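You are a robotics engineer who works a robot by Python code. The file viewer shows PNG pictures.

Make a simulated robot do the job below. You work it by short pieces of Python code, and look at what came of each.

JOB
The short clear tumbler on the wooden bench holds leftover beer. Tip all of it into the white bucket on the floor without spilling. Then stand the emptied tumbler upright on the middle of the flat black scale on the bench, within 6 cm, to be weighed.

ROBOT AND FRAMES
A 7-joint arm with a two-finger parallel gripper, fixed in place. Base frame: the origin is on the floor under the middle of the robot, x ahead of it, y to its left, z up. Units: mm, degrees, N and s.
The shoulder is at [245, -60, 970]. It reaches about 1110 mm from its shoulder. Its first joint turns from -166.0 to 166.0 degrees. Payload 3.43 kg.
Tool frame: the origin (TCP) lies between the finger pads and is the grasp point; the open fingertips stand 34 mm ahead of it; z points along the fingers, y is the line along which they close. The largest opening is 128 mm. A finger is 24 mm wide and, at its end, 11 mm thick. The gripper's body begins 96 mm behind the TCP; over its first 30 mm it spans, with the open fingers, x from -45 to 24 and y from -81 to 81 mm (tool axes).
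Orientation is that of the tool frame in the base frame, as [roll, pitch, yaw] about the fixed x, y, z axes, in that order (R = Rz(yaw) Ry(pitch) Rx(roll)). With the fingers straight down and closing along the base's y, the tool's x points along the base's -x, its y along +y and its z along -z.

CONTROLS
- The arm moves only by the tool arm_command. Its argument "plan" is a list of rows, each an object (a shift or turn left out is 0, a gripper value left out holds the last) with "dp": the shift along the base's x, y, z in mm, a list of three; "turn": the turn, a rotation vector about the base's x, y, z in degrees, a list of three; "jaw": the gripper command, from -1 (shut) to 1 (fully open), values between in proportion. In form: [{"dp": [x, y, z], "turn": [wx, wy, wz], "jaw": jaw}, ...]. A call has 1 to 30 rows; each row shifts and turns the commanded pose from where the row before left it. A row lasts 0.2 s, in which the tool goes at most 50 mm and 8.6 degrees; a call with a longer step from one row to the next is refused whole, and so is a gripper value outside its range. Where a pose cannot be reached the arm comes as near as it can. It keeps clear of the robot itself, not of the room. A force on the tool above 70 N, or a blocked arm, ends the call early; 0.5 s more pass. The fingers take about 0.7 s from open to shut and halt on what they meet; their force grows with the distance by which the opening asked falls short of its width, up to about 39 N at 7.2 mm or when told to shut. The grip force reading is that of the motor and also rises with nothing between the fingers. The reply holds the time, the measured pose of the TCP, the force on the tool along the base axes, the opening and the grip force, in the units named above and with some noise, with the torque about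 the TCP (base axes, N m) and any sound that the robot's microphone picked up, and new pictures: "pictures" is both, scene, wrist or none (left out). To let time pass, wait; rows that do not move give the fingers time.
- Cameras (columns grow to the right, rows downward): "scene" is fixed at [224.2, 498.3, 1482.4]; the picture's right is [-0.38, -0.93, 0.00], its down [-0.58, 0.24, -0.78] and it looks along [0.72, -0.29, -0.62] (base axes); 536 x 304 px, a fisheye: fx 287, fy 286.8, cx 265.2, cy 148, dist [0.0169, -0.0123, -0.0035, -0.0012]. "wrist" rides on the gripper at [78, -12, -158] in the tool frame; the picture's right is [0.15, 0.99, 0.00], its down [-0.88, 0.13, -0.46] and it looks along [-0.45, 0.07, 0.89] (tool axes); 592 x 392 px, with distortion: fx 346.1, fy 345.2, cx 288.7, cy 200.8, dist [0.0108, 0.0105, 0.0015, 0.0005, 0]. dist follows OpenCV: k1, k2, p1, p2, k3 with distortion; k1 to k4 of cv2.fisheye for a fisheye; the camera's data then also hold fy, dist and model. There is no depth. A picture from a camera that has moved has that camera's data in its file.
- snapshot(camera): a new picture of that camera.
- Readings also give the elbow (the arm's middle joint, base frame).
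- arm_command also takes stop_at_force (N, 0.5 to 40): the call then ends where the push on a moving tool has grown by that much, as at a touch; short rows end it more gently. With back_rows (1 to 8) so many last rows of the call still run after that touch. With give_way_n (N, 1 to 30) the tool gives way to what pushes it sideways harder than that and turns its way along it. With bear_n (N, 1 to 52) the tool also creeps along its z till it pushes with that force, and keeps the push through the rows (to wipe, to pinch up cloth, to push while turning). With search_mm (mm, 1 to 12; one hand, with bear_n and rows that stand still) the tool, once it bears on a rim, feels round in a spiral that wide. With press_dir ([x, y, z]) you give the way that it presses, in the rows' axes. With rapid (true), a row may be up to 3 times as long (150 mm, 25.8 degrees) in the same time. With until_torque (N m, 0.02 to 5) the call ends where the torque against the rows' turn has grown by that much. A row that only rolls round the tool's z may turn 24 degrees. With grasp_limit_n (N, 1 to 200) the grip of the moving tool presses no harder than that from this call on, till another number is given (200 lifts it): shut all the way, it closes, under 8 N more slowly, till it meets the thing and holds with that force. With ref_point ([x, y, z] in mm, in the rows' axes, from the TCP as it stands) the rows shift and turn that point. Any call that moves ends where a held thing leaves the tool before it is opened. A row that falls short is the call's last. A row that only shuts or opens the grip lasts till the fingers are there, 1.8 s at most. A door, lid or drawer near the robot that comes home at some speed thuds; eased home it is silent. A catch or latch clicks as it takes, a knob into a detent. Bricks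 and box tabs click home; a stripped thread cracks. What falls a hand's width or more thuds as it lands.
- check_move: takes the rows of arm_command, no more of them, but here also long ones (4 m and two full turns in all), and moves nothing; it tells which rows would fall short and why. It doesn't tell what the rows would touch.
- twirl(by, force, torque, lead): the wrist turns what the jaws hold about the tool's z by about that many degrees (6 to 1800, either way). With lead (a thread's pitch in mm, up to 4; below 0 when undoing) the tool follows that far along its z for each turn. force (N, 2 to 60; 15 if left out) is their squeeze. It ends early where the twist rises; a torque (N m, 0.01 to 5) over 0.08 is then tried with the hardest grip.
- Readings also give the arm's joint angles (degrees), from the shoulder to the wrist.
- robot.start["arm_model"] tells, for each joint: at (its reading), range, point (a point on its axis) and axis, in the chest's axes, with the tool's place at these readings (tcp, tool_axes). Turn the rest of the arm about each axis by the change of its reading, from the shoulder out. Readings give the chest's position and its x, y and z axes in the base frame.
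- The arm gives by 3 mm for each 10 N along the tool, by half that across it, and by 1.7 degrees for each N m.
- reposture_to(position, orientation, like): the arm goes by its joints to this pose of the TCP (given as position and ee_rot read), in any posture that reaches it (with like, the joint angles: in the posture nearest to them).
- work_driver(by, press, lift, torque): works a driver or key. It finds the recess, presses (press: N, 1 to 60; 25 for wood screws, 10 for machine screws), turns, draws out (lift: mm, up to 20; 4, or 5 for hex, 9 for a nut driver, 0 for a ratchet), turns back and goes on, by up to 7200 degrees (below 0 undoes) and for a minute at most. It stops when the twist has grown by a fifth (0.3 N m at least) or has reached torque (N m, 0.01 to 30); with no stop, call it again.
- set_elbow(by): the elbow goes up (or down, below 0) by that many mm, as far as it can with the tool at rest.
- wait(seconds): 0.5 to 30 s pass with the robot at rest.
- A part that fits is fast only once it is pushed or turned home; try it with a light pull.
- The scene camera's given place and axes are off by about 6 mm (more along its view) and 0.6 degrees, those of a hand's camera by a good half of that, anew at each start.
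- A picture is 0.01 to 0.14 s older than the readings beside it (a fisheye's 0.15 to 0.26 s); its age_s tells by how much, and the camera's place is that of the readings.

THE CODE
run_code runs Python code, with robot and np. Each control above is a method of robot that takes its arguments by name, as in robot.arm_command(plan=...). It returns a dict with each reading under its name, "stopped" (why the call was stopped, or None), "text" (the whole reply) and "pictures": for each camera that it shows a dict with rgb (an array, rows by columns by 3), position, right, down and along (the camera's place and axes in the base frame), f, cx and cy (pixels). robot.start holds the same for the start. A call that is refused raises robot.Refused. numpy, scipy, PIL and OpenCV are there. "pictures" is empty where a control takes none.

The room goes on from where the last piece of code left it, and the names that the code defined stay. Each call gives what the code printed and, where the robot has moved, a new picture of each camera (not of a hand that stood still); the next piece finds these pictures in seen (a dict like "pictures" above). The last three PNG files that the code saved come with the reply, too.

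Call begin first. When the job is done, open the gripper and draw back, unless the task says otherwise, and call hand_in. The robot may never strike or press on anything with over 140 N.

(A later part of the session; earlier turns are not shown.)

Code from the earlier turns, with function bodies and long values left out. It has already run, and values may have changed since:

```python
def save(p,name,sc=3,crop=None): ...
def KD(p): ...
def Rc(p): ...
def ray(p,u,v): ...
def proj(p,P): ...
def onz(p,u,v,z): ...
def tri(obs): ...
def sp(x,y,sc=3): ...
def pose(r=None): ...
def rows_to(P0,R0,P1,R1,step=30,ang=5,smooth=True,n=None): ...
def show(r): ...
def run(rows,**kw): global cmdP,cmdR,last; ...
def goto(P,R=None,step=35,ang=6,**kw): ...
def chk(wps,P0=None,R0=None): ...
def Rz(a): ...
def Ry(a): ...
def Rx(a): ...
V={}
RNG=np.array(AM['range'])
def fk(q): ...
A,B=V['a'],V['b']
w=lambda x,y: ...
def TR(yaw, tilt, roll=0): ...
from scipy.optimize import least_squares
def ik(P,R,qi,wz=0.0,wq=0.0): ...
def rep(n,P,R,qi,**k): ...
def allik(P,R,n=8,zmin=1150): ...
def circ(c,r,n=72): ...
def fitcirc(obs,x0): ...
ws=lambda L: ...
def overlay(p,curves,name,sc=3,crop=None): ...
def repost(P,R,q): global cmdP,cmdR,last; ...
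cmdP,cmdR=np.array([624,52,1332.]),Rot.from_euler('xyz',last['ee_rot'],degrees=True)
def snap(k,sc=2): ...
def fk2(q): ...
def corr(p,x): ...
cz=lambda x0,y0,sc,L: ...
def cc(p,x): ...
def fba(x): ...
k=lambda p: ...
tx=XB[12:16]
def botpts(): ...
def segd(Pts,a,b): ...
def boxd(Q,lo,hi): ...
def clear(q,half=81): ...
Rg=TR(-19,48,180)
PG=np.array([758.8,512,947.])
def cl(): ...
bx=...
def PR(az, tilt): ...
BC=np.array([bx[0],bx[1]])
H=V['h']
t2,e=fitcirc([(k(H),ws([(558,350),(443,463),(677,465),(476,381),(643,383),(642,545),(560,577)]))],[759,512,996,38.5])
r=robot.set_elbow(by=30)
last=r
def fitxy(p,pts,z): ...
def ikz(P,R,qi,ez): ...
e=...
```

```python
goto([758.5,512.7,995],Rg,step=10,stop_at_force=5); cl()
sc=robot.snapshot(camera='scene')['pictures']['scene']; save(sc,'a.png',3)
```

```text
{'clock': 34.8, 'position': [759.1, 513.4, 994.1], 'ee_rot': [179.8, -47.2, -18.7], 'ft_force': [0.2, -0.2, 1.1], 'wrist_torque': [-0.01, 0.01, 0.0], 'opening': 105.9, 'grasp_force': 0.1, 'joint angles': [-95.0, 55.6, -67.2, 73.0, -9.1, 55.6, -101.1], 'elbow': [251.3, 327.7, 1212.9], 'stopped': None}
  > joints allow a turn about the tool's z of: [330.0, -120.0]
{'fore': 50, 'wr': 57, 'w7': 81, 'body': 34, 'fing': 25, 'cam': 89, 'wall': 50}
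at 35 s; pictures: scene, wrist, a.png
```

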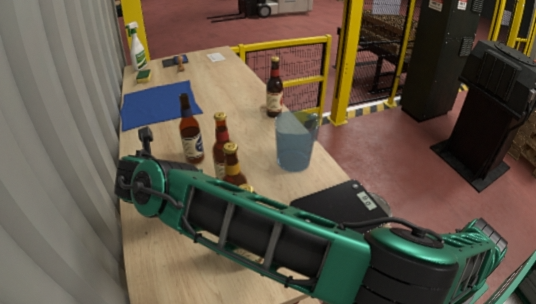

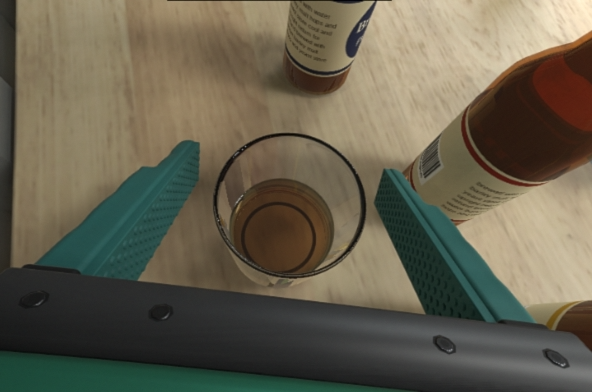

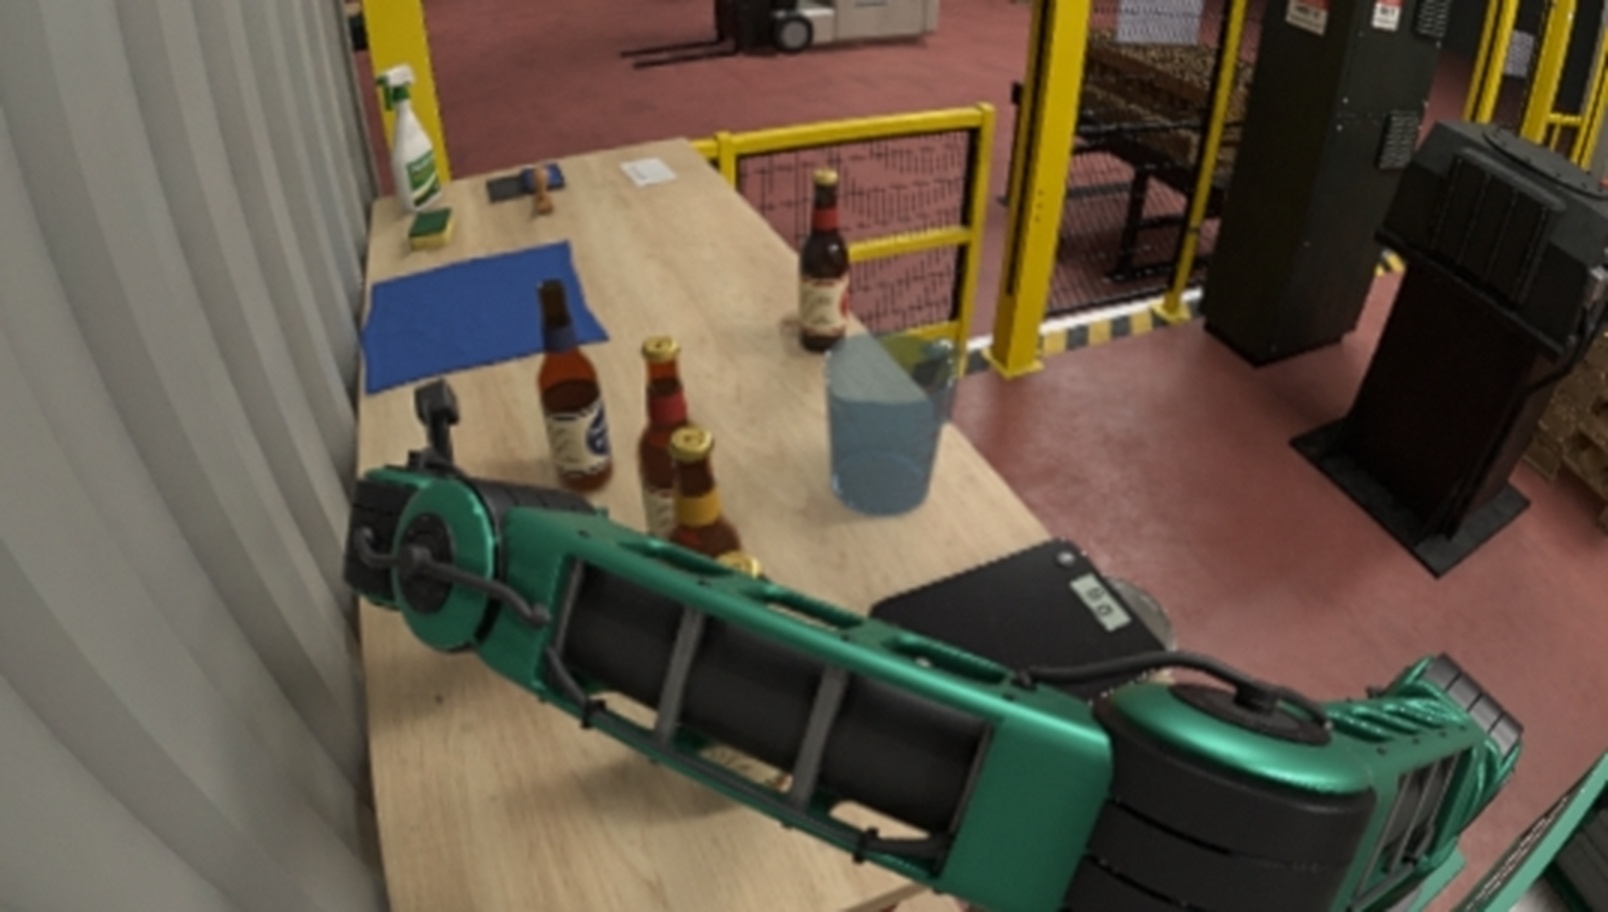

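```python
I=seen['wrist']
print(fitxy(k(I),[(288,133),(214,203),(366,204),(290,277),(236,153),(343,153),(344,255),(236,254)],996))
goto([758.5,512.7,949],Rg,step=8,stop_at_force=4); cl()
snap('i')
```

```text
[758.8 513.9  38.4]
{'clock': 37.4, 'position': [757.8, 513.4, 948.1], 'ee_rot': [179.8, -47.3, -18.7], 'ft_force': [0.2, -0.3, -0.5], 'wrist_torque': [0.0, -0.01, -0.02], 'opening': 105.9, 'grasp_force': 0.0, 'joint angles': [-94.9, 57.5, -64.4, 76.0, -6.5, 51.8, -100.5], 'elbow': [250.2, 337.9, 1200.3], 'stopped': None}
  > joints allow a turn about the tool's z of: [330.0, -120.0]
{'fore': 37, 'wr': 46, 'w7': 71, 'body': 28, 'fing': 24, 'cam': 78, 'wall': 51}
model err [ 5.4 -0.8  2.3]
at 37 s; pictures: scene, wrist, i.png
```

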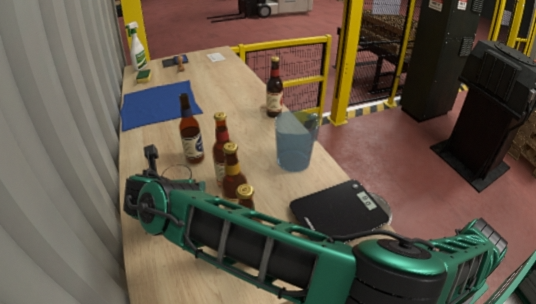

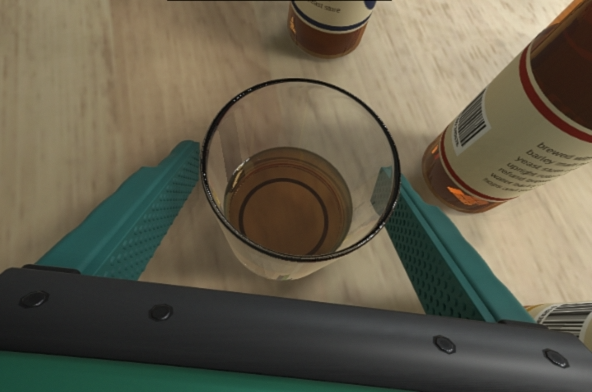

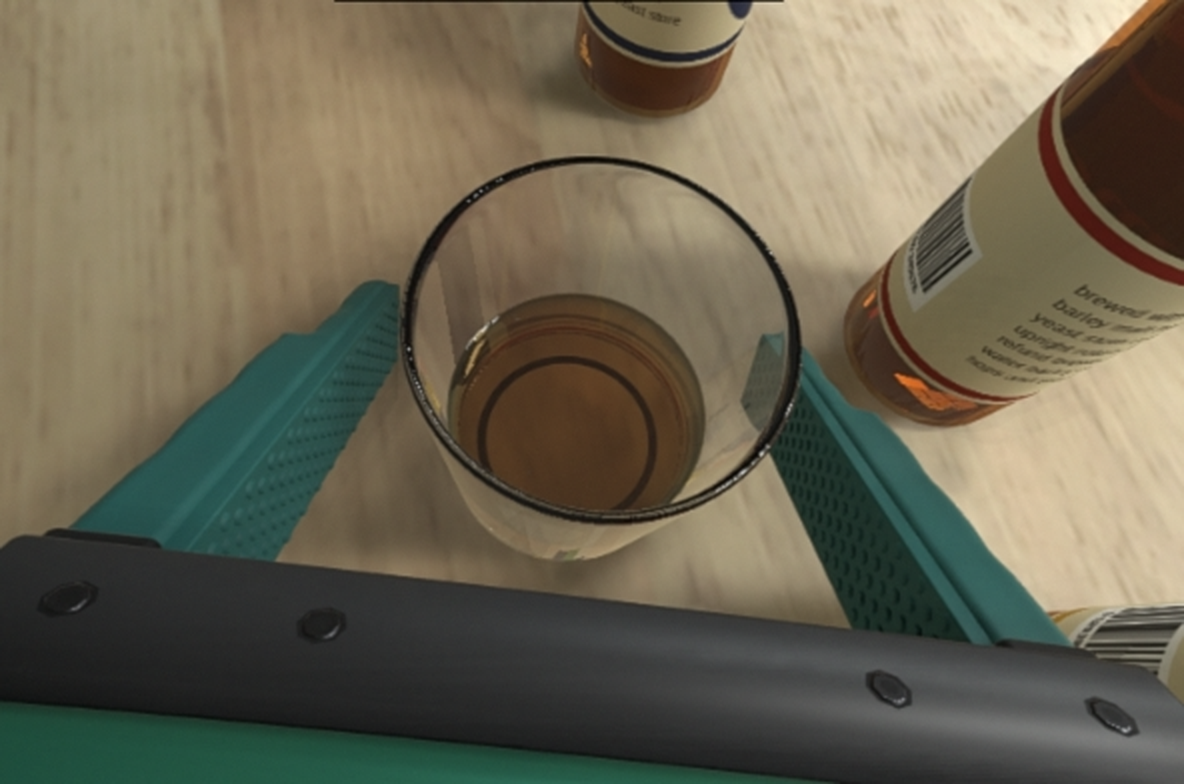

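```python
RIMPX=ws([(590,160),(406,330),(796,345),(610,517),(458,212),(735,217),(742,472),(465,462)])
print(fitxy(k(V['i']),RIMPX,996))
run([dict(jaw=0.36)])
run([dict(jaw=-1)]+[{}]*6,grasp_limit_n=30)
snap('j'); GR=dict(last); PGr,RGr=pose()
```

```text
[756.6 515.3  37.2]
{'clock': 38.2, 'position': [760.0, 514.0, 949.3], 'ee_rot': [179.8, -47.2, -18.7], 'ft_force': [0.0, -0.1, 0.5], 'wrist_torque': [0.03, -0.03, -0.03], 'opening': 87.0, 'grasp_force': 0.0, 'joint angles': [-94.7, 57.5, -64.3, 75.7, -6.5, 51.9, -100.5], 'elbow': [252.6, 335.3, 1200.9], 'stopped': None}
  > mean force: [-0.25, 0.01, -0.04]
  > joints allow a turn about the tool's z of: [330.0, -120.0]
{'clock': 40.6, 'position': [758.6, 515.2, 949.2], 'ee_rot': [179.8, -47.5, -18.9], 'ft_force': [-1.7, 0.0, 0.2], 'wrist_torque': [0.01, -0.05, 0.0], 'opening': 75.8, 'grasp_force': 28.2, 'joint angles': [-95.0, 57.7, -64.5, 75.9, -6.3, 51.8, -100.4], 'elbow': [250.0, 336.7, 1197.0], 'stopped': None}
  > mean force: [-0.7, -0.58, 0.06]
  > joints allow a turn about the tool's z of: [330.0, -120.0]
model err [ 4.6 -1.7  1.3]
at 41 s; pictures: scene, wrist, j.png
```

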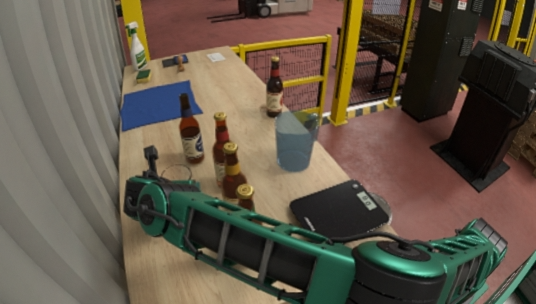

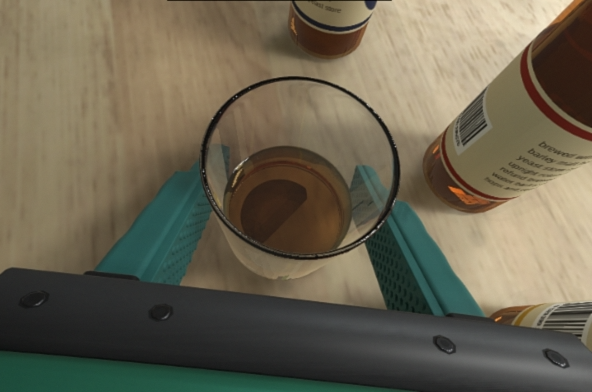

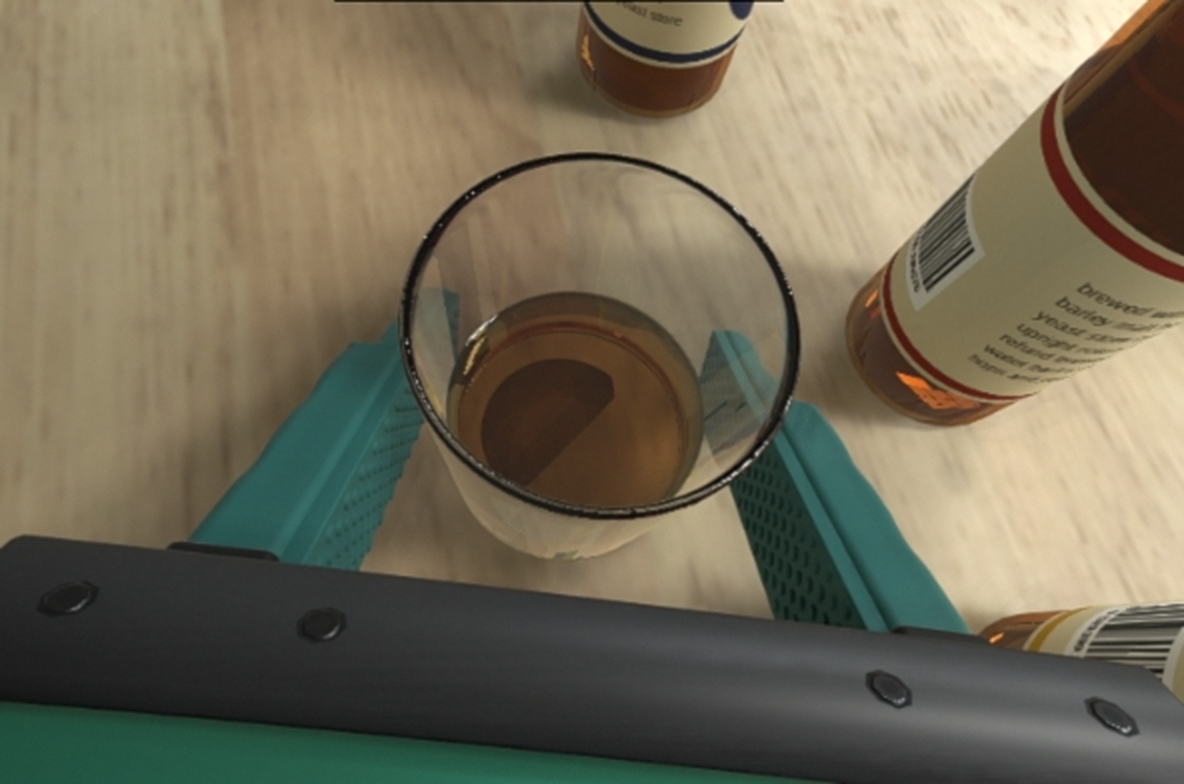

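```python
f0=robot.wait(seconds=1.5); print('before',f0['ft_force'],f0['wrist_torque'])
goto([758.5,513.5,990],Rg,step=8)
f1=robot.wait(seconds=2); print('after',f1['ft_force'],f1['wrist_torque']); last=f1
snap('k'); cl()
```

```text
before [0.0, 1.6, -0.8] [0.02, 0.01, 0.01]
{'clock': 44.2, 'position': [760.1, 513.8, 989.3], 'ee_rot': [179.6, -47.5, -18.7], 'ft_force': [0.5, 0.4, -2.3], 'wrist_torque': [0.01, 0.05, -0.02], 'opening': 75.8, 'grasp_force': 27.9, 'joint angles': [-94.8, 55.7, -66.0, 73.3, -7.1, 55.3, -102.1], 'elbow': [248.7, 327.3, 1214.0], 'stopped': None}
  > joints allow a turn about the tool's z of: [330.0, -120.0]
after [-0.3, 0.0, -3.4] [0.02, -0.01, 0.02]
model err [3.  0.  1.4]
{'fore': 47, 'wr': 55, 'w7': 79, 'body': 33, 'fing': 40, 'cam': 90, 'wall': 50}
at 46 s; pictures: scene, wrist, k.png
```

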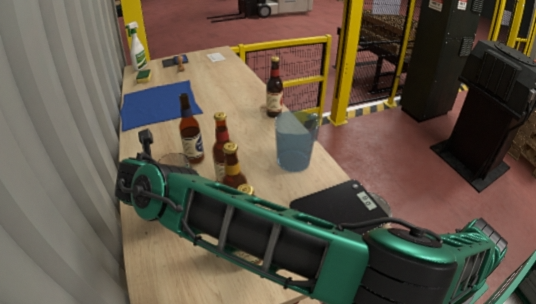

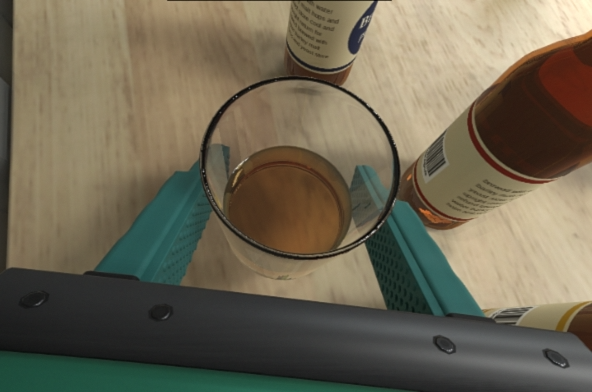

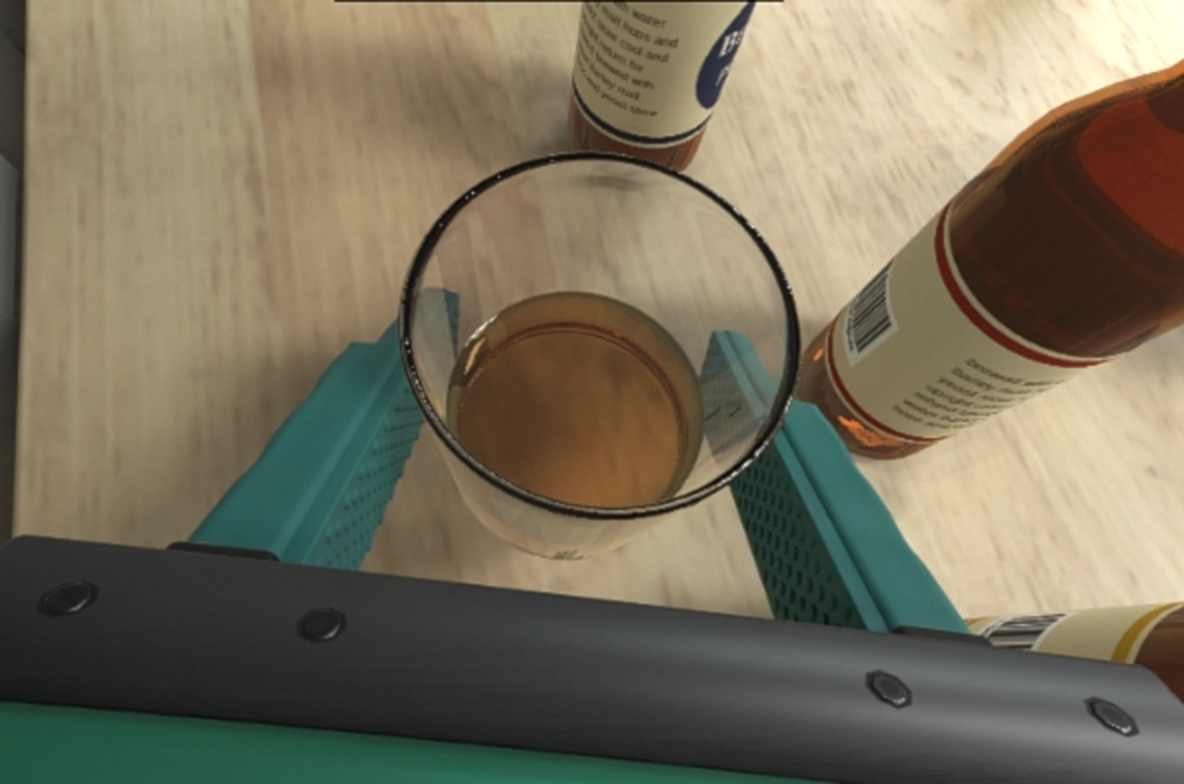

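```python
goto([759,513,1235],Rg,step=18); cl()
route=[([760,250,1235],PR(-35,0)),([780,-100,1200],PR(-70,0)),([780,-380,1000],PR(-110,0))]
chk(route)
```

```text
{'clock': 51.4, 'position': [759.0, 515.3, 1235.2], 'ee_rot': [179.7, -47.5, -18.7], 'ft_force': [-0.3, 0.2, -4.3], 'wrist_torque': [0.03, 0.0, 0.0], 'opening': 75.8, 'grasp_force': 28.0, 'joint angles': [-81.5, 47.2, -62.9, 38.5, -12.9, 84.9, -107.9], 'elbow': [336.2, 279.3, 1266.7], 'stopped': None}
  > joints allow a turn about the tool's z of: [330.0, -90.0]
{'fore': 152, 'wr': 213, 'w7': 193, 'body': 143, 'fing': 95, 'cam': 234, 'wall': 49}
every row is in reach
at 51 s; pictures: scene, wrist
```

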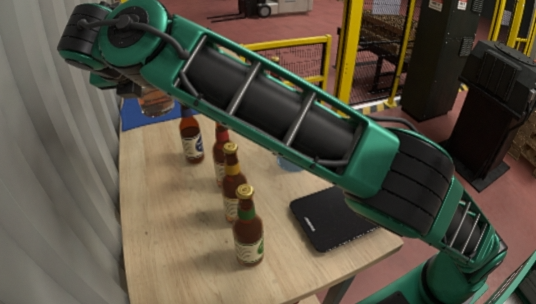

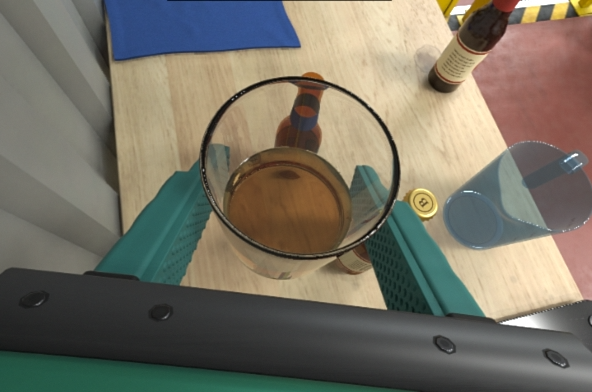

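```python
def sm(P,R,n=30,**kw): return run(rows_to(cmdP,cmdR,P,R,n=n),**kw)
sm([760,250,1235],PR(-35,0),n=26); cl()
```

```text
{'clock': 57.9, 'position': [759.2, 251.7, 1234.2], 'ee_rot': [-179.9, -47.4, -35.0], 'ft_force': [-0.2, -0.2, -4.0], 'wrist_torque': [0.0, 0.03, -0.04], 'opening': 75.8, 'grasp_force': 27.9, 'joint angles': [-104.2, 36.1, -88.2, 83.0, 10.9, 67.5, -130.1], 'elbow': [218.6, 210.7, 1339.7], 'stopped': None}
  > joints allow a turn about the tool's z of: [20.0, 0.0]
{'fore': 208, 'wr': 204, 'w7': 160, 'body': 135, 'fing': 113, 'cam': 220, 'wall': 273}
at 58 s; pictures: scene, wrist
```

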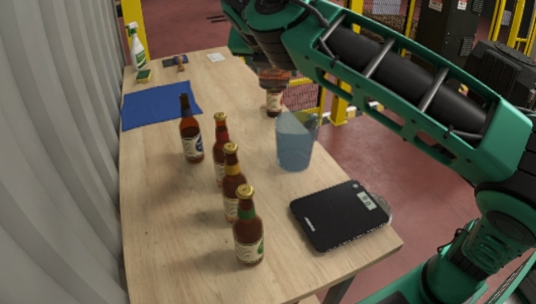

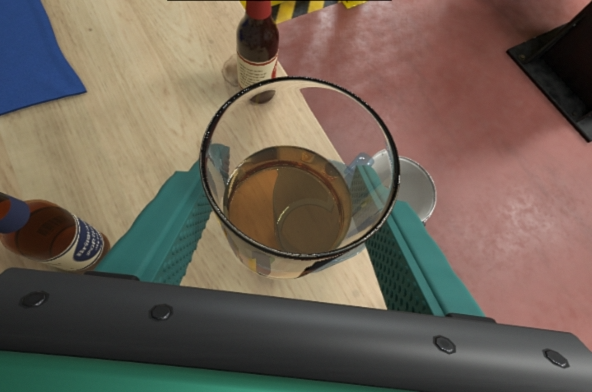

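```python
def safe(P,R,n=30,**kw):
    rows=rows_to(cmdP,cmdR,P,R,n=n); c=robot.check_move(plan=rows)
    if 'every row is in reach' not in c['text']: print('NOT RUN:',c['text']); return None
    return run(rows,**kw)
safe([800,-100,1200],PR(-70,0))
```

```text
{'clock': 64.5, 'position': [801.2, -100.4, 1199.2], 'ee_rot': [179.8, -47.5, -69.7], 'ft_force': [1.0, 0.4, -4.3], 'wrist_torque': [-0.03, -0.03, 0.02], 'opening': 75.8, 'grasp_force': 28.0, 'joint angles': [-79.9, 34.6, -94.6, 95.4, 13.0, 60.8, -130.1], 'elbow': [330.1, 187.6, 1348.5], 'stopped': None}
  > joints allow a turn about the tool's z of: [330.0, -90.0]
at 64 s; pictures: scene, wrist
```

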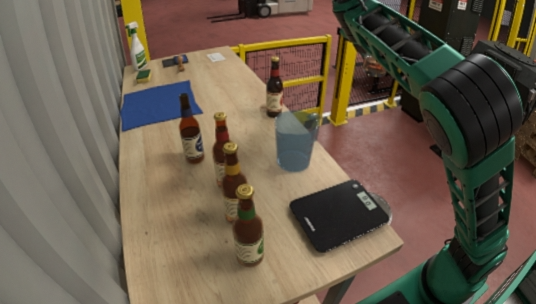

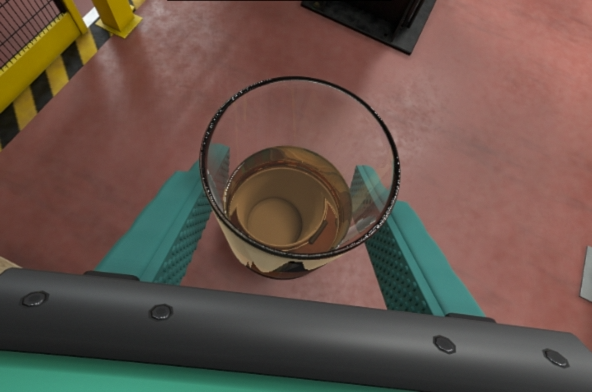

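```python
safe([820,-390,1030],PR(-110,0))
print(fk2(last['joint angles'])[2])
```

```text
{'clock': 71.8, 'position': [820.6, -389.8, 1029.0], 'ee_rot': [179.7, -47.4, -109.7], 'ft_force': [0.5, 0.4, -4.0], 'wrist_torque': [-0.01, 0.02, -0.01], 'opening': 75.8, 'grasp_force': 27.9, 'joint angles': [-25.9, 47.0, -67.3, 86.1, 8.2, 61.6, -106.2], 'elbow': [571.2, 57.3, 1269.9], 'stopped': None}
  > joints allow a turn about the tool's z of: [320.0, -120.0]
[[ 245.4  -60.   819.2]
 [ 245.3  -60.   969.2]
 [ 335.3  -16.4 1062.4]
 [ 571.7   55.9 1268.3]
 [ 814.2 -148.9 1222.5]
 [ 867.6 -215.7 1210.7]
 [ 850.4 -264.  1163. ]]
at 72 s; pictures: scene, wrist
```

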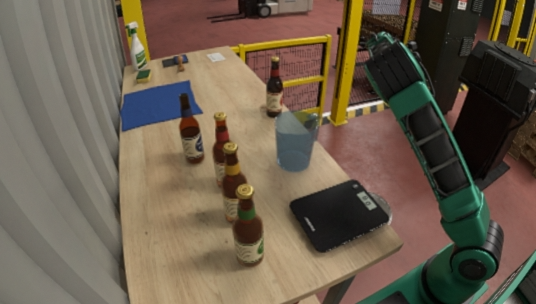

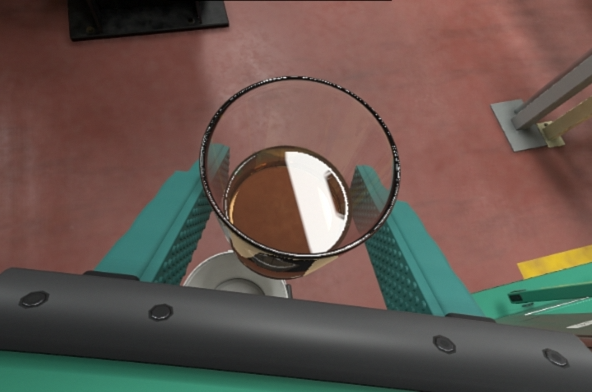

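```python
safe([850,-420,760],PR(-128,0),n=26)
print(fk2(last['joint angles'])[2])
```

```text
{'clock': 77.5, 'position': [850.1, -419.0, 759.2], 'ee_rot': [179.8, -47.4, -127.7], 'ft_force': [0.1, -0.9, -4.1], 'wrist_torque': [0.0, 0.01, 0.01], 'opening': 75.8, 'grasp_force': 27.6, 'joint angles': [-7.2, 67.1, -44.3, 73.4, 9.7, 64.3, -79.9], 'elbow': [674.8, -33.3, 1122.4], 'stopped': None}
  > joints allow a turn about the tool's z of: [300.0, -160.0]
[[ 245.4  -60.   819.2]
 [ 245.3  -60.   969.2]
 [ 370.3  -44.3 1022.4]
 [ 676.9  -34.8 1119.2]
 [ 902.7 -212.5  977. ]
 [ 951.9 -274.2  942. ]
 [ 920.5 -314.7  894.3]]
at 77 s; pictures: scene, wrist
```

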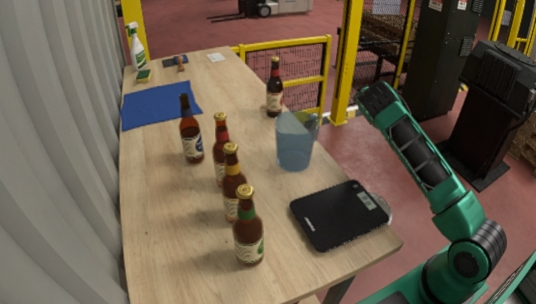

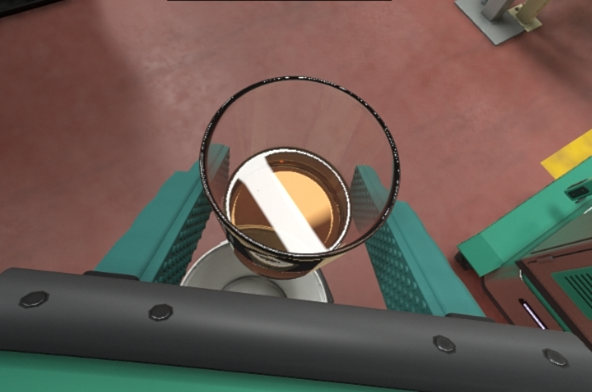

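```python
q=last['joint angles']
for P,R in [([860,-410,600],PR(-150,12)),([880,-402,470],PR(-185,30)),([900,-410,390],PR(-208,45))]:
    q=rep(str(P),P,R,q,wz=.001)
safe([860,-410,600],PR(-150,12),n=24)
snap('l')
overlay(k(V['l']),[circ(bx[:3],bx[3],90)],'l.png',2)
```

```text
[860, -410, 600] [  9.  77. -26.  58.   5.  71. -55.] err 0.0 elb [ 690. -145. 1034.] w5 [ 919. -289.  862.] w6 [ 971. -336.  811.]
[880, -402, 470] [ 24.  85.  -5.  49.   2.  63. -22.] err 0.0 elb [ 661. -251.  966.] w5 [ 887. -375.  776.] w6 [ 940. -409.  717.]
[900, -410, 390] [29. 89. -0. 53.  0. 41. -1.] err 0.0 elb [ 646. -280.  939.] w5 [ 848. -390.  716.] w6 [ 895. -416.  649.]
{'clock': 82.7, 'position': [860.8, -408.8, 598.8], 'ee_rot': [179.9, -35.9, -149.7], 'ft_force': [0.5, 0.3, -3.7], 'wrist_torque': [-0.03, 0.05, -0.01], 'opening': 75.8, 'grasp_force': 28.1, 'joint angles': [9.2, 77.3, -23.1, 56.4, 11.6, 70.9, -59.7], 'elbow': [689.2, -148.7, 1032.7], 'stopped': None}
  > joints allow a turn about the tool's z of: [290.0, -190.0]
model err [ 8.3 -0.6  3.1]
at 83 s; pictures: scene, wrist, l.png
```

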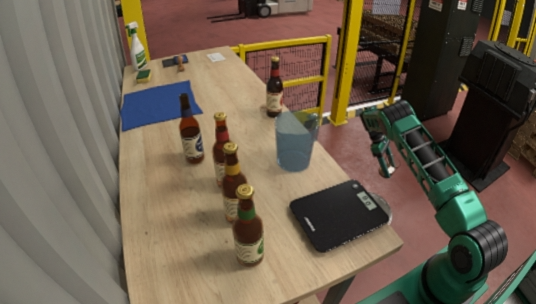

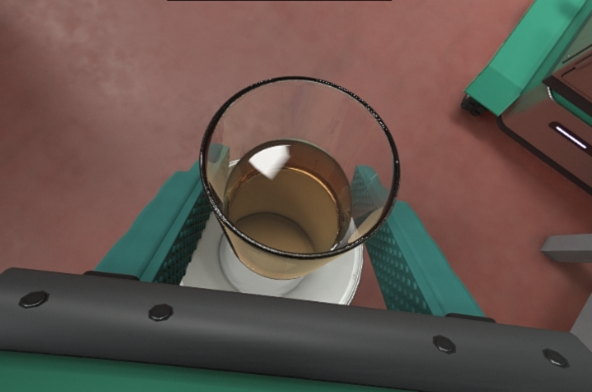

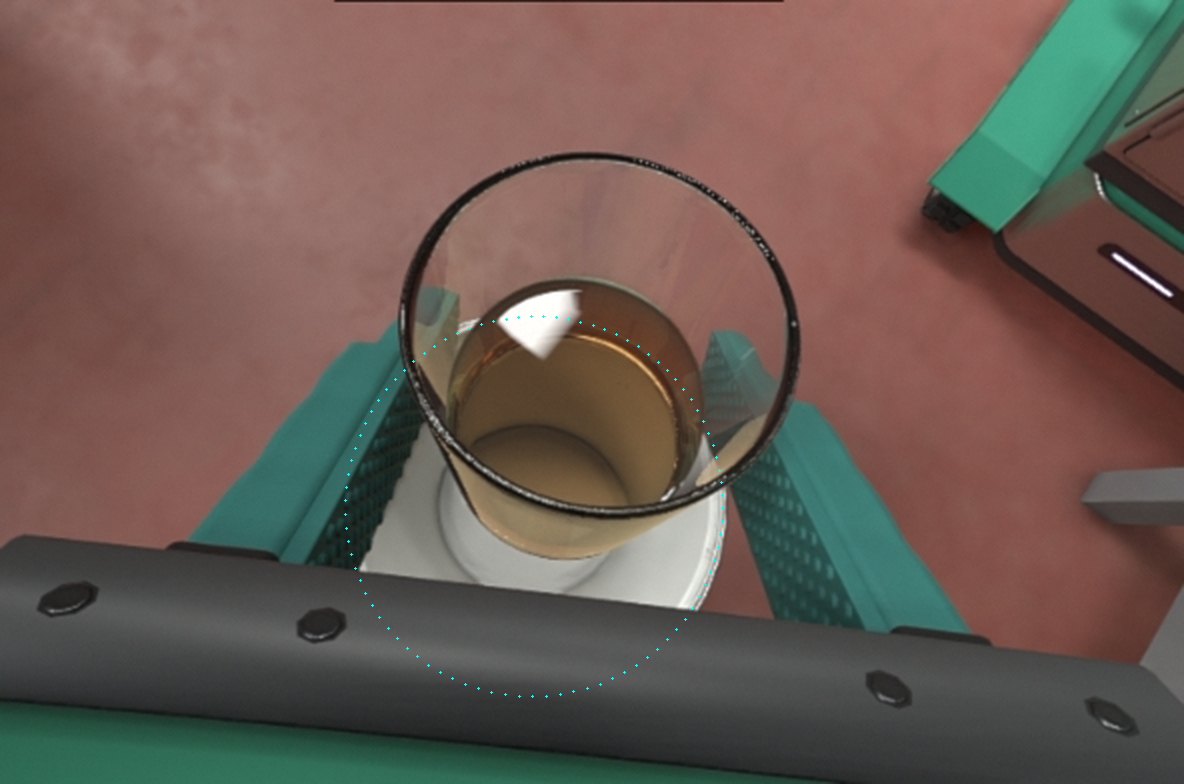

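```python
AZ=-208; U=np.array([np.cos(np.radians(AZ)),np.sin(np.radians(AZ)),0])
def lipP(tilt,zl,back=8):
    off=(Rz(AZ)*Ry(tilt)).apply([39,0,45]); return np.r_[BC,zl]-back*U-off
q=last['joint angles']
for t,zl in ((45,345),(60,305),(90,295),(110,298),(128,303)):
    q=rep(f'{t} {lipP(t,zl)}',lipP(t,zl),PR(AZ,t),q,wz=.001)
chk([([885,-404,470],PR(-185,30))]+[(lipP(t,zl),PR(AZ,t)) for t,zl in ((45,345),(60,305),(90,295),(110,298),(128,303))])
safe([885,-404,470],PR(-185,30),n=24,grasp_limit_n=36)
snap('m')
overlay(k(V['m']),[circ(bx[:3],bx[3],90)],'m.png',2)
```

```text
45 [ 937.6 -431.4  340.8] [ 29. 110.  -0.  12.   0.  61.  -1.] err 1.9 elb [ 609. -260.  776.] w5 [ 865. -401.  645.] w6 [ 930. -436.  600.]
60 [ 936.8 -431.   316.3] [ 16. 106. -53.  37. -44.  10.  51.] err 0.0 elb [ 650. -214.  820.] w5 [ 845. -404.  651.] w6 [ 874. -406.  570.]
90 [ 924.9 -424.6  334. ] [ 16.  94. -20.  74.  -7. -30.  19.] err 0.0 elb [ 675. -200.  898.] w5 [ 748. -324.  611.] w6 [ 760. -346.  529.]
110 [ 910.7 -417.1  350. ] [ 29.  97.  -1.  79.  -2. -58.  -2.] err 0.0 elb [ 637. -278.  876.] w5 [ 691. -312.  562.] w6 [ 698. -313.  476.]
128 [ 895.2 -408.9  361.4] [ 28. 104.  -1.  75.  -2. -80.  -0.] err 0.0 elb [ 625. -266.  817.] w5 [ 659. -293.  499.] w6 [ 660. -293.  413.]
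would fall short: row 2 (row 2: the arm is stretched; short by 48.0 mm and 9.0 degrees; another posture of the arm reaches the last pose)
{'clock': 87.9, 'position': [884.1, -402.3, 468.6], 'ee_rot': [179.7, -17.8, 174.9], 'ft_force': [-0.2, -0.6, -4.6], 'wrist_torque': [-0.04, 0.0, 0.04], 'opening': 75.7, 'grasp_force': 38.9, 'joint angles': [25.4, 87.2, 2.6, 43.4, 18.5, 64.5, -35.4], 'elbow': [657.4, -252.9, 952.1], 'stopped': None}
  > joints allow a turn about the tool's z of: [230.0, -190.0]
model err [10.6 -0.3  3.8]
at 88 s; pictures: scene, wrist, m.png
```

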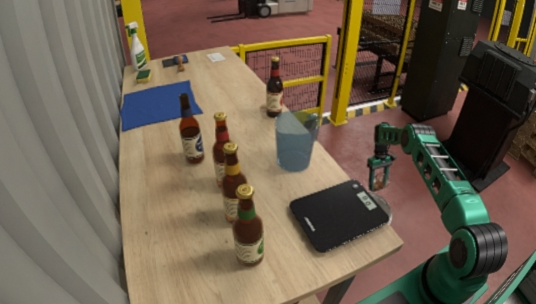

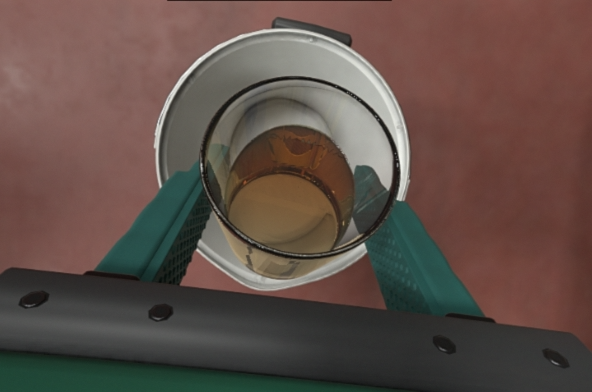

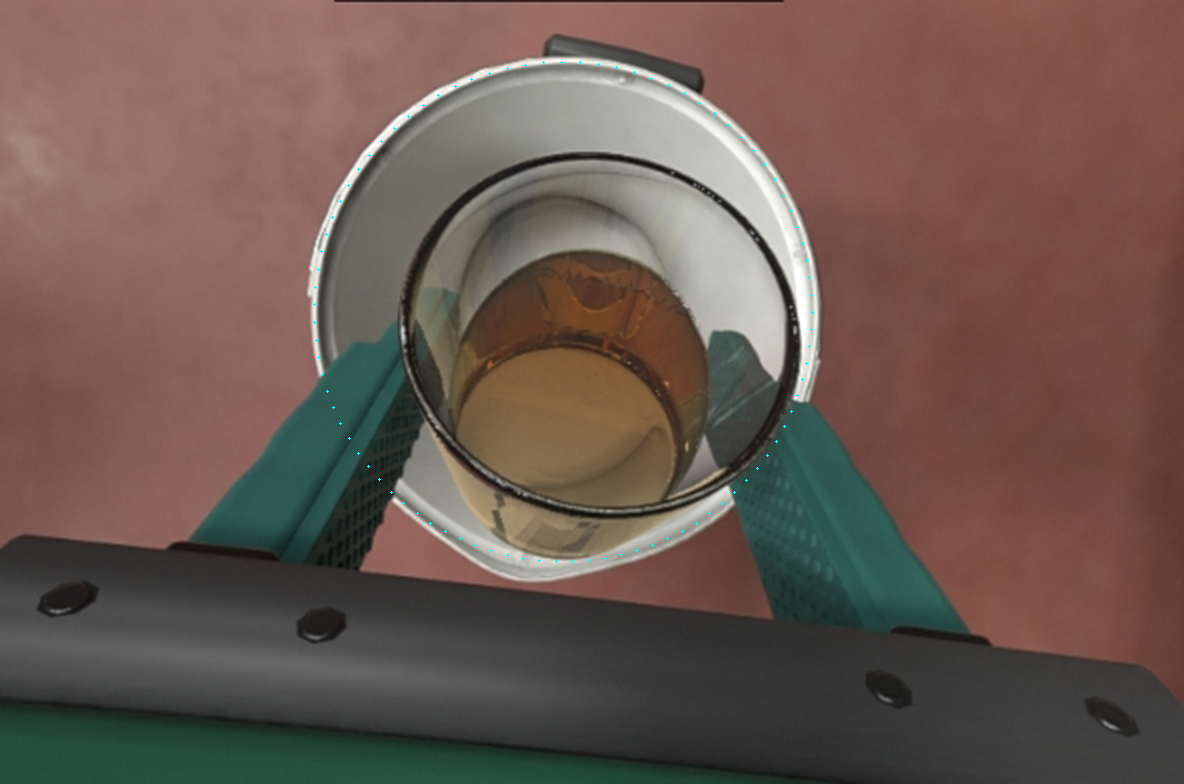

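```python
WP=[(46,395,-8),(54,352,-4),(62,325,0),(72,308,5),(90,298,8),(110,299,8),(128,304,8)]
q=last['joint angles']
for t,zl,b in WP:
    q=rep(f'{t} {lipP(t,zl,b)}',lipP(t,zl,b)+[10,0,4],PR(AZ,t),q,wz=.001)
chk([(lipP(t,zl,b),PR(AZ,t)) for t,zl,b in WP])
```

```text
46 [ 923.5 -423.9  391.8] [28. 93. -0. 41.  0. 48. -0.] err 0.0 elb [ 644. -276.  906.] w5 [ 870. -399.  715.] w6 [ 924. -428.  655.]
54 [ 926.9 -425.7  357.1] [28. 93.  0. 48. -0. 33. -0.] err 0.0 elb [ 644. -276.  905.] w5 [ 849. -387.  686.] w6 [ 897. -413.  619.]
62 [ 929.3 -427.   338.3] [29. 92.  0. 55. -0. 19. -0.] err 0.0 elb [ 644. -277.  910.] w5 [ 827. -376.  666.] w6 [ 869. -399.  594.]
72 [ 930.9 -427.9  331.2] [29. 91. -0. 63. -0.  2. -1.] err 0.0 elb [ 645. -277.  917.] w5 [ 800. -362.  650.] w6 [ 834. -380.  572.]
90 [ 924.9 -424.6  337. ] [ 29.  91.  -0.  74.  -1. -27.  -1.] err 0.0 elb [ 644. -278.  916.] w5 [ 750. -336.  619.] w6 [ 770. -346.  536.]
110 [ 910.7 -417.1  351. ] [ 29.  96.  -0.  79.  -1. -57.  -1.] err 0.0 elb [ 639. -275.  880.] w5 [ 700. -310.  567.] w6 [ 708. -313.  481.]
128 [ 895.2 -408.9  362.4] [ 28. 104.  -1.  75.  -1. -79.  -0.] err 0.0 elb [ 627. -265.  821.] w5 [ 668. -292.  504.] w6 [ 670. -293.  418.]
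every row is in reach
at 88 s; pictures: scene, wrist
```

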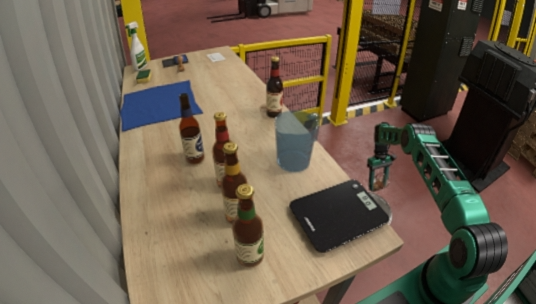

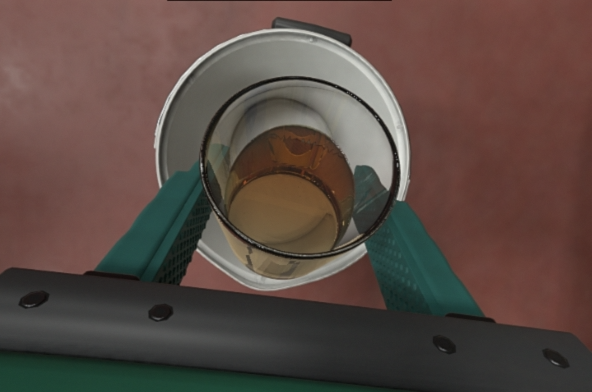

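```python
t,zl,b=WP[0]; safe(lipP(t,zl,b),PR(AZ,t),n=20)
snap('n')
t,zl,b=WP[1]; safe(lipP(t,zl,b),PR(AZ,t),n=14)
snap('o')
def plumb():
    P,R=pose(); lip=P+(R*RGr.inv()*Rz(-19)).apply([39,0,45]); return lip,np.array([[lip[0],lip[1],z] for z in np.linspace(lip[2],10,30)])
lip,pl=plumb(); print('lip',lip,'from bucket centre',lip[:2]-BC)
overlay(k(V['o']),[circ(bx[:3],bx[3],90),pl],'o.png',2)
```

```text
{'clock': 92.3, 'position': [923.4, -422.9, 390.6], 'ee_rot': [-179.8, -1.8, 152.2], 'ft_force': [0.5, -0.2, -3.8], 'wrist_torque': [0.01, 0.06, 0.0], 'opening': 75.7, 'grasp_force': 38.4, 'joint angles': [31.9, 94.1, 18.3, 39.4, 25.8, 44.4, -23.8], 'elbow': [633.1, -287.3, 898.2], 'stopped': None}
  > joints allow a turn about the tool's z of: [210.0, -210.0]
model err [10.9 -0.5  4.8]
{'clock': 95.8, 'position': [926.5, -424.5, 356.2], 'ee_rot': [-180.0, 6.5, 152.2], 'ft_force': [-0.5, 0.0, -3.7], 'wrist_torque': [0.05, 0.02, -0.01], 'opening': 75.7, 'grasp_force': 38.6, 'joint angles': [34.7, 94.4, 21.2, 46.9, 22.4, 29.0, -22.4], 'elbow': [626.4, -305.8, 897.6], 'stopped': None}
  > joints allow a turn about the tool's z of: [240.0, -240.0]
model err [11.8 -0.8  3.8]
lip [ 874.1 -396.8  351.1] from bucket centre [-4.  3.]
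at 96 s; pictures: scene, wrist, n.png, o.png
```

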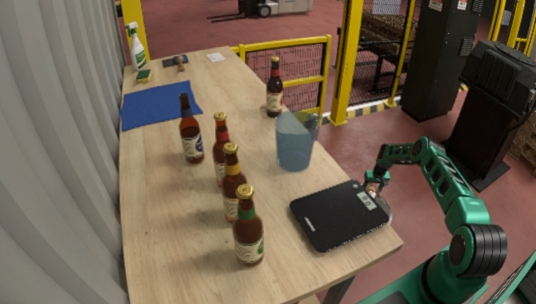

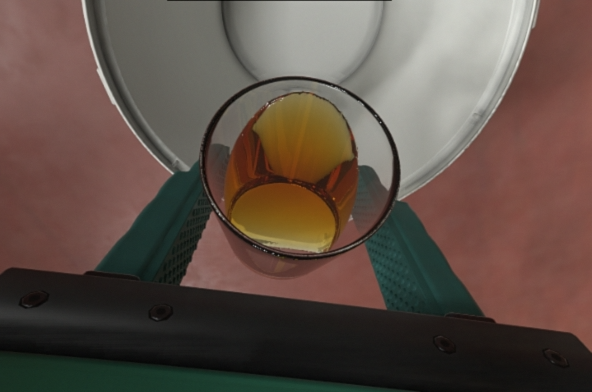

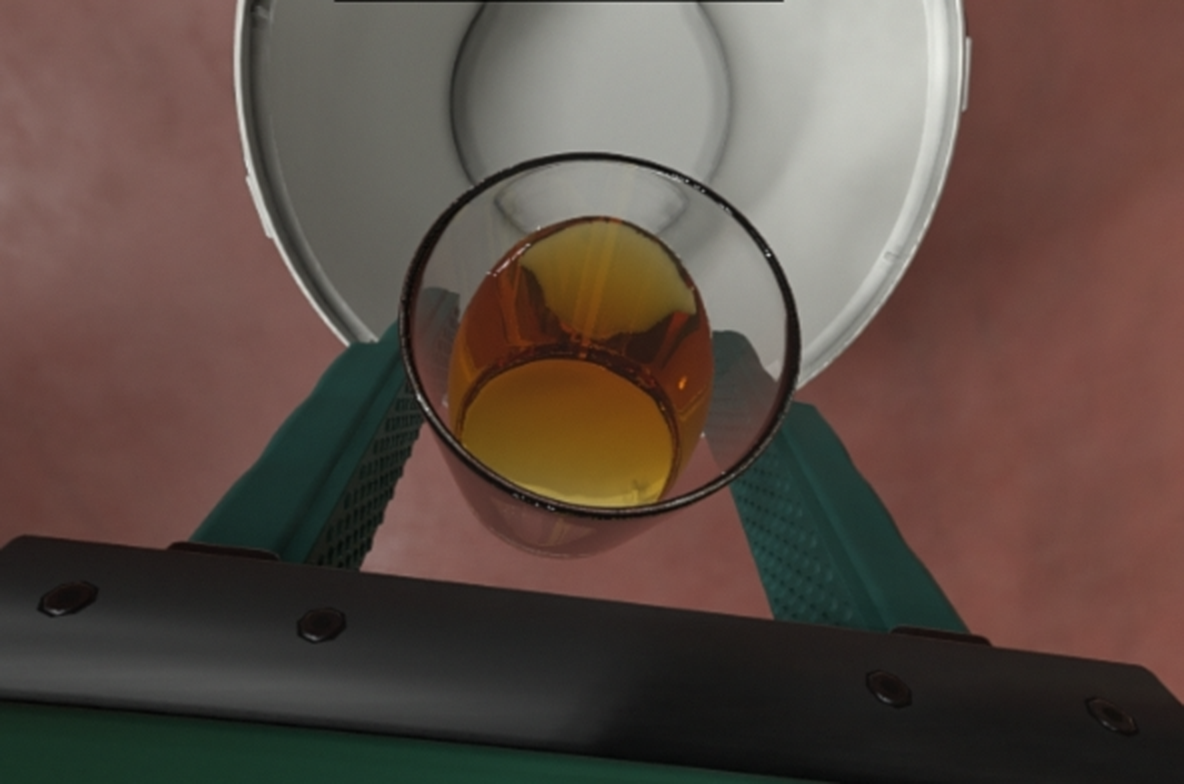

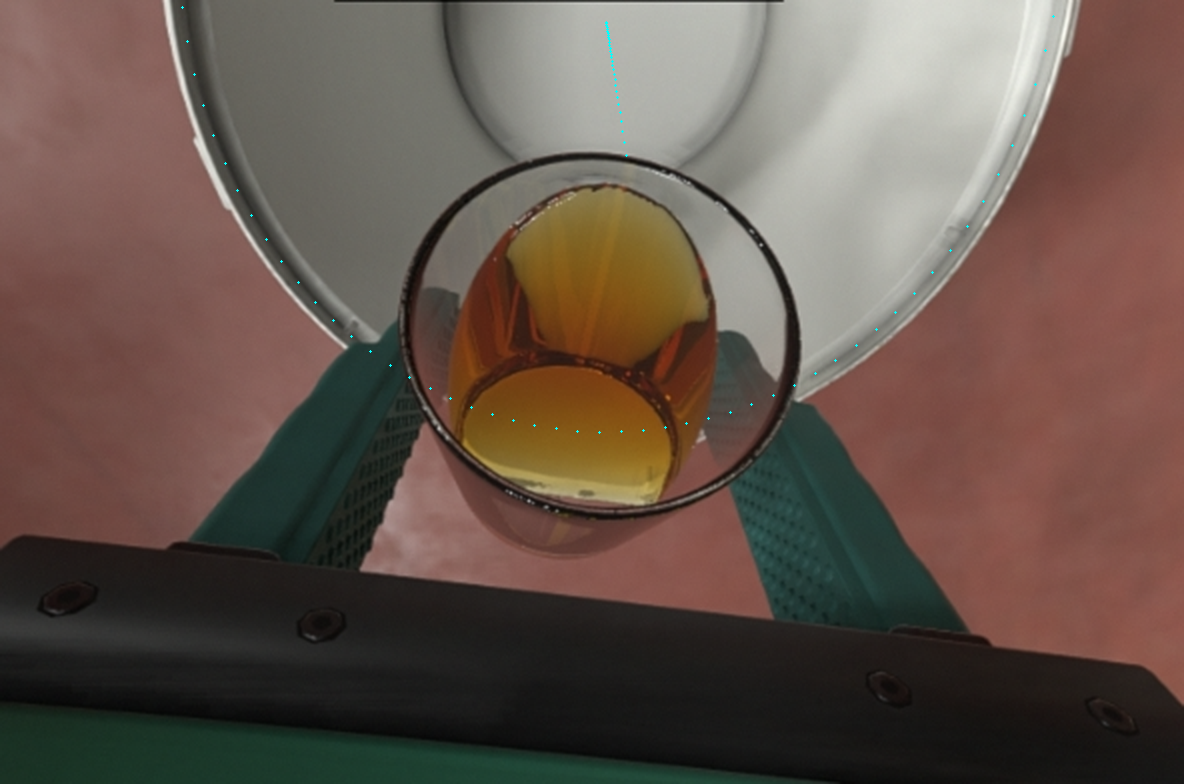

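```python
b2,e=fitcirc([(k(V['m']),ws([(560,58),(312,310),(820,300),(375,140),(750,140),(430,97),(395,497),(720,520)])),
 (k(V['n']),ws([(235,60),(290,270),(340,340),(962,30),(930,225),(860,335)])),
 (k(V['o']),ws([(166,10),(190,120),(270,275),(340,343),(1050,85),(990,240),(900,335)])),
 (k(A),cz(150,50,5,[(116,290),(160,182),(450,483),(158,427)]))],bx); print(b2,e)
WP=[(54,352,-4),(62,328,0),(72,314,5),(90,308,8),(110,310,8),(128,316,8)]
def wp(t):
    T=np.array(WP,float); return lipP(t,np.interp(t,T[:,0],T[:,1]),np.interp(t,T[:,0],T[:,2])),PR(AZ,t)
def tiprows(t0,t1,n):
    ts=t0+(t1-t0)*(0.6*np.linspace(0,1,n+1)+0.4*(1-np.cos(np.linspace(0,np.pi,n+1)))/2)
    rows=[];P0,R0=cmdP,cmdR
    for t in ts[1:]:
        P,R=wp(t); rows+=rows_to(P0,R0,P,R,smooth=False,n=1); P0,R0=P,R
    return rows
rows=tiprows(54,75,22); c=robot.check_move(plan=rows); print(c['text'])
if 'every row' in c['text']:
    r=run(rows,pictures='wrist'); save(r['pictures']['wrist'],'p.png',2)
```

```text
[ 878.5 -399.1  265.5  137.5] 1.2056815871166302
every row is in reach
{'clock': 101.1, 'position': [930.2, -425.7, 337.3], 'ee_rot': [179.8, 27.4, 151.9], 'ft_force': [0.3, 0.2, -2.9], 'wrist_torque': [0.06, 0.05, 0.01], 'opening': 75.8, 'grasp_force': 38.3, 'joint angles': [40.6, 92.7, 23.6, 65.9, 14.2, -6.5, -21.2], 'elbow': [602.5, -346.1, 908.9], 'stopped': None}
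  > joints allow a turn about the tool's z of: [250.0, -240.0]
at 101 s; pictures: scene, wrist, p.png
```

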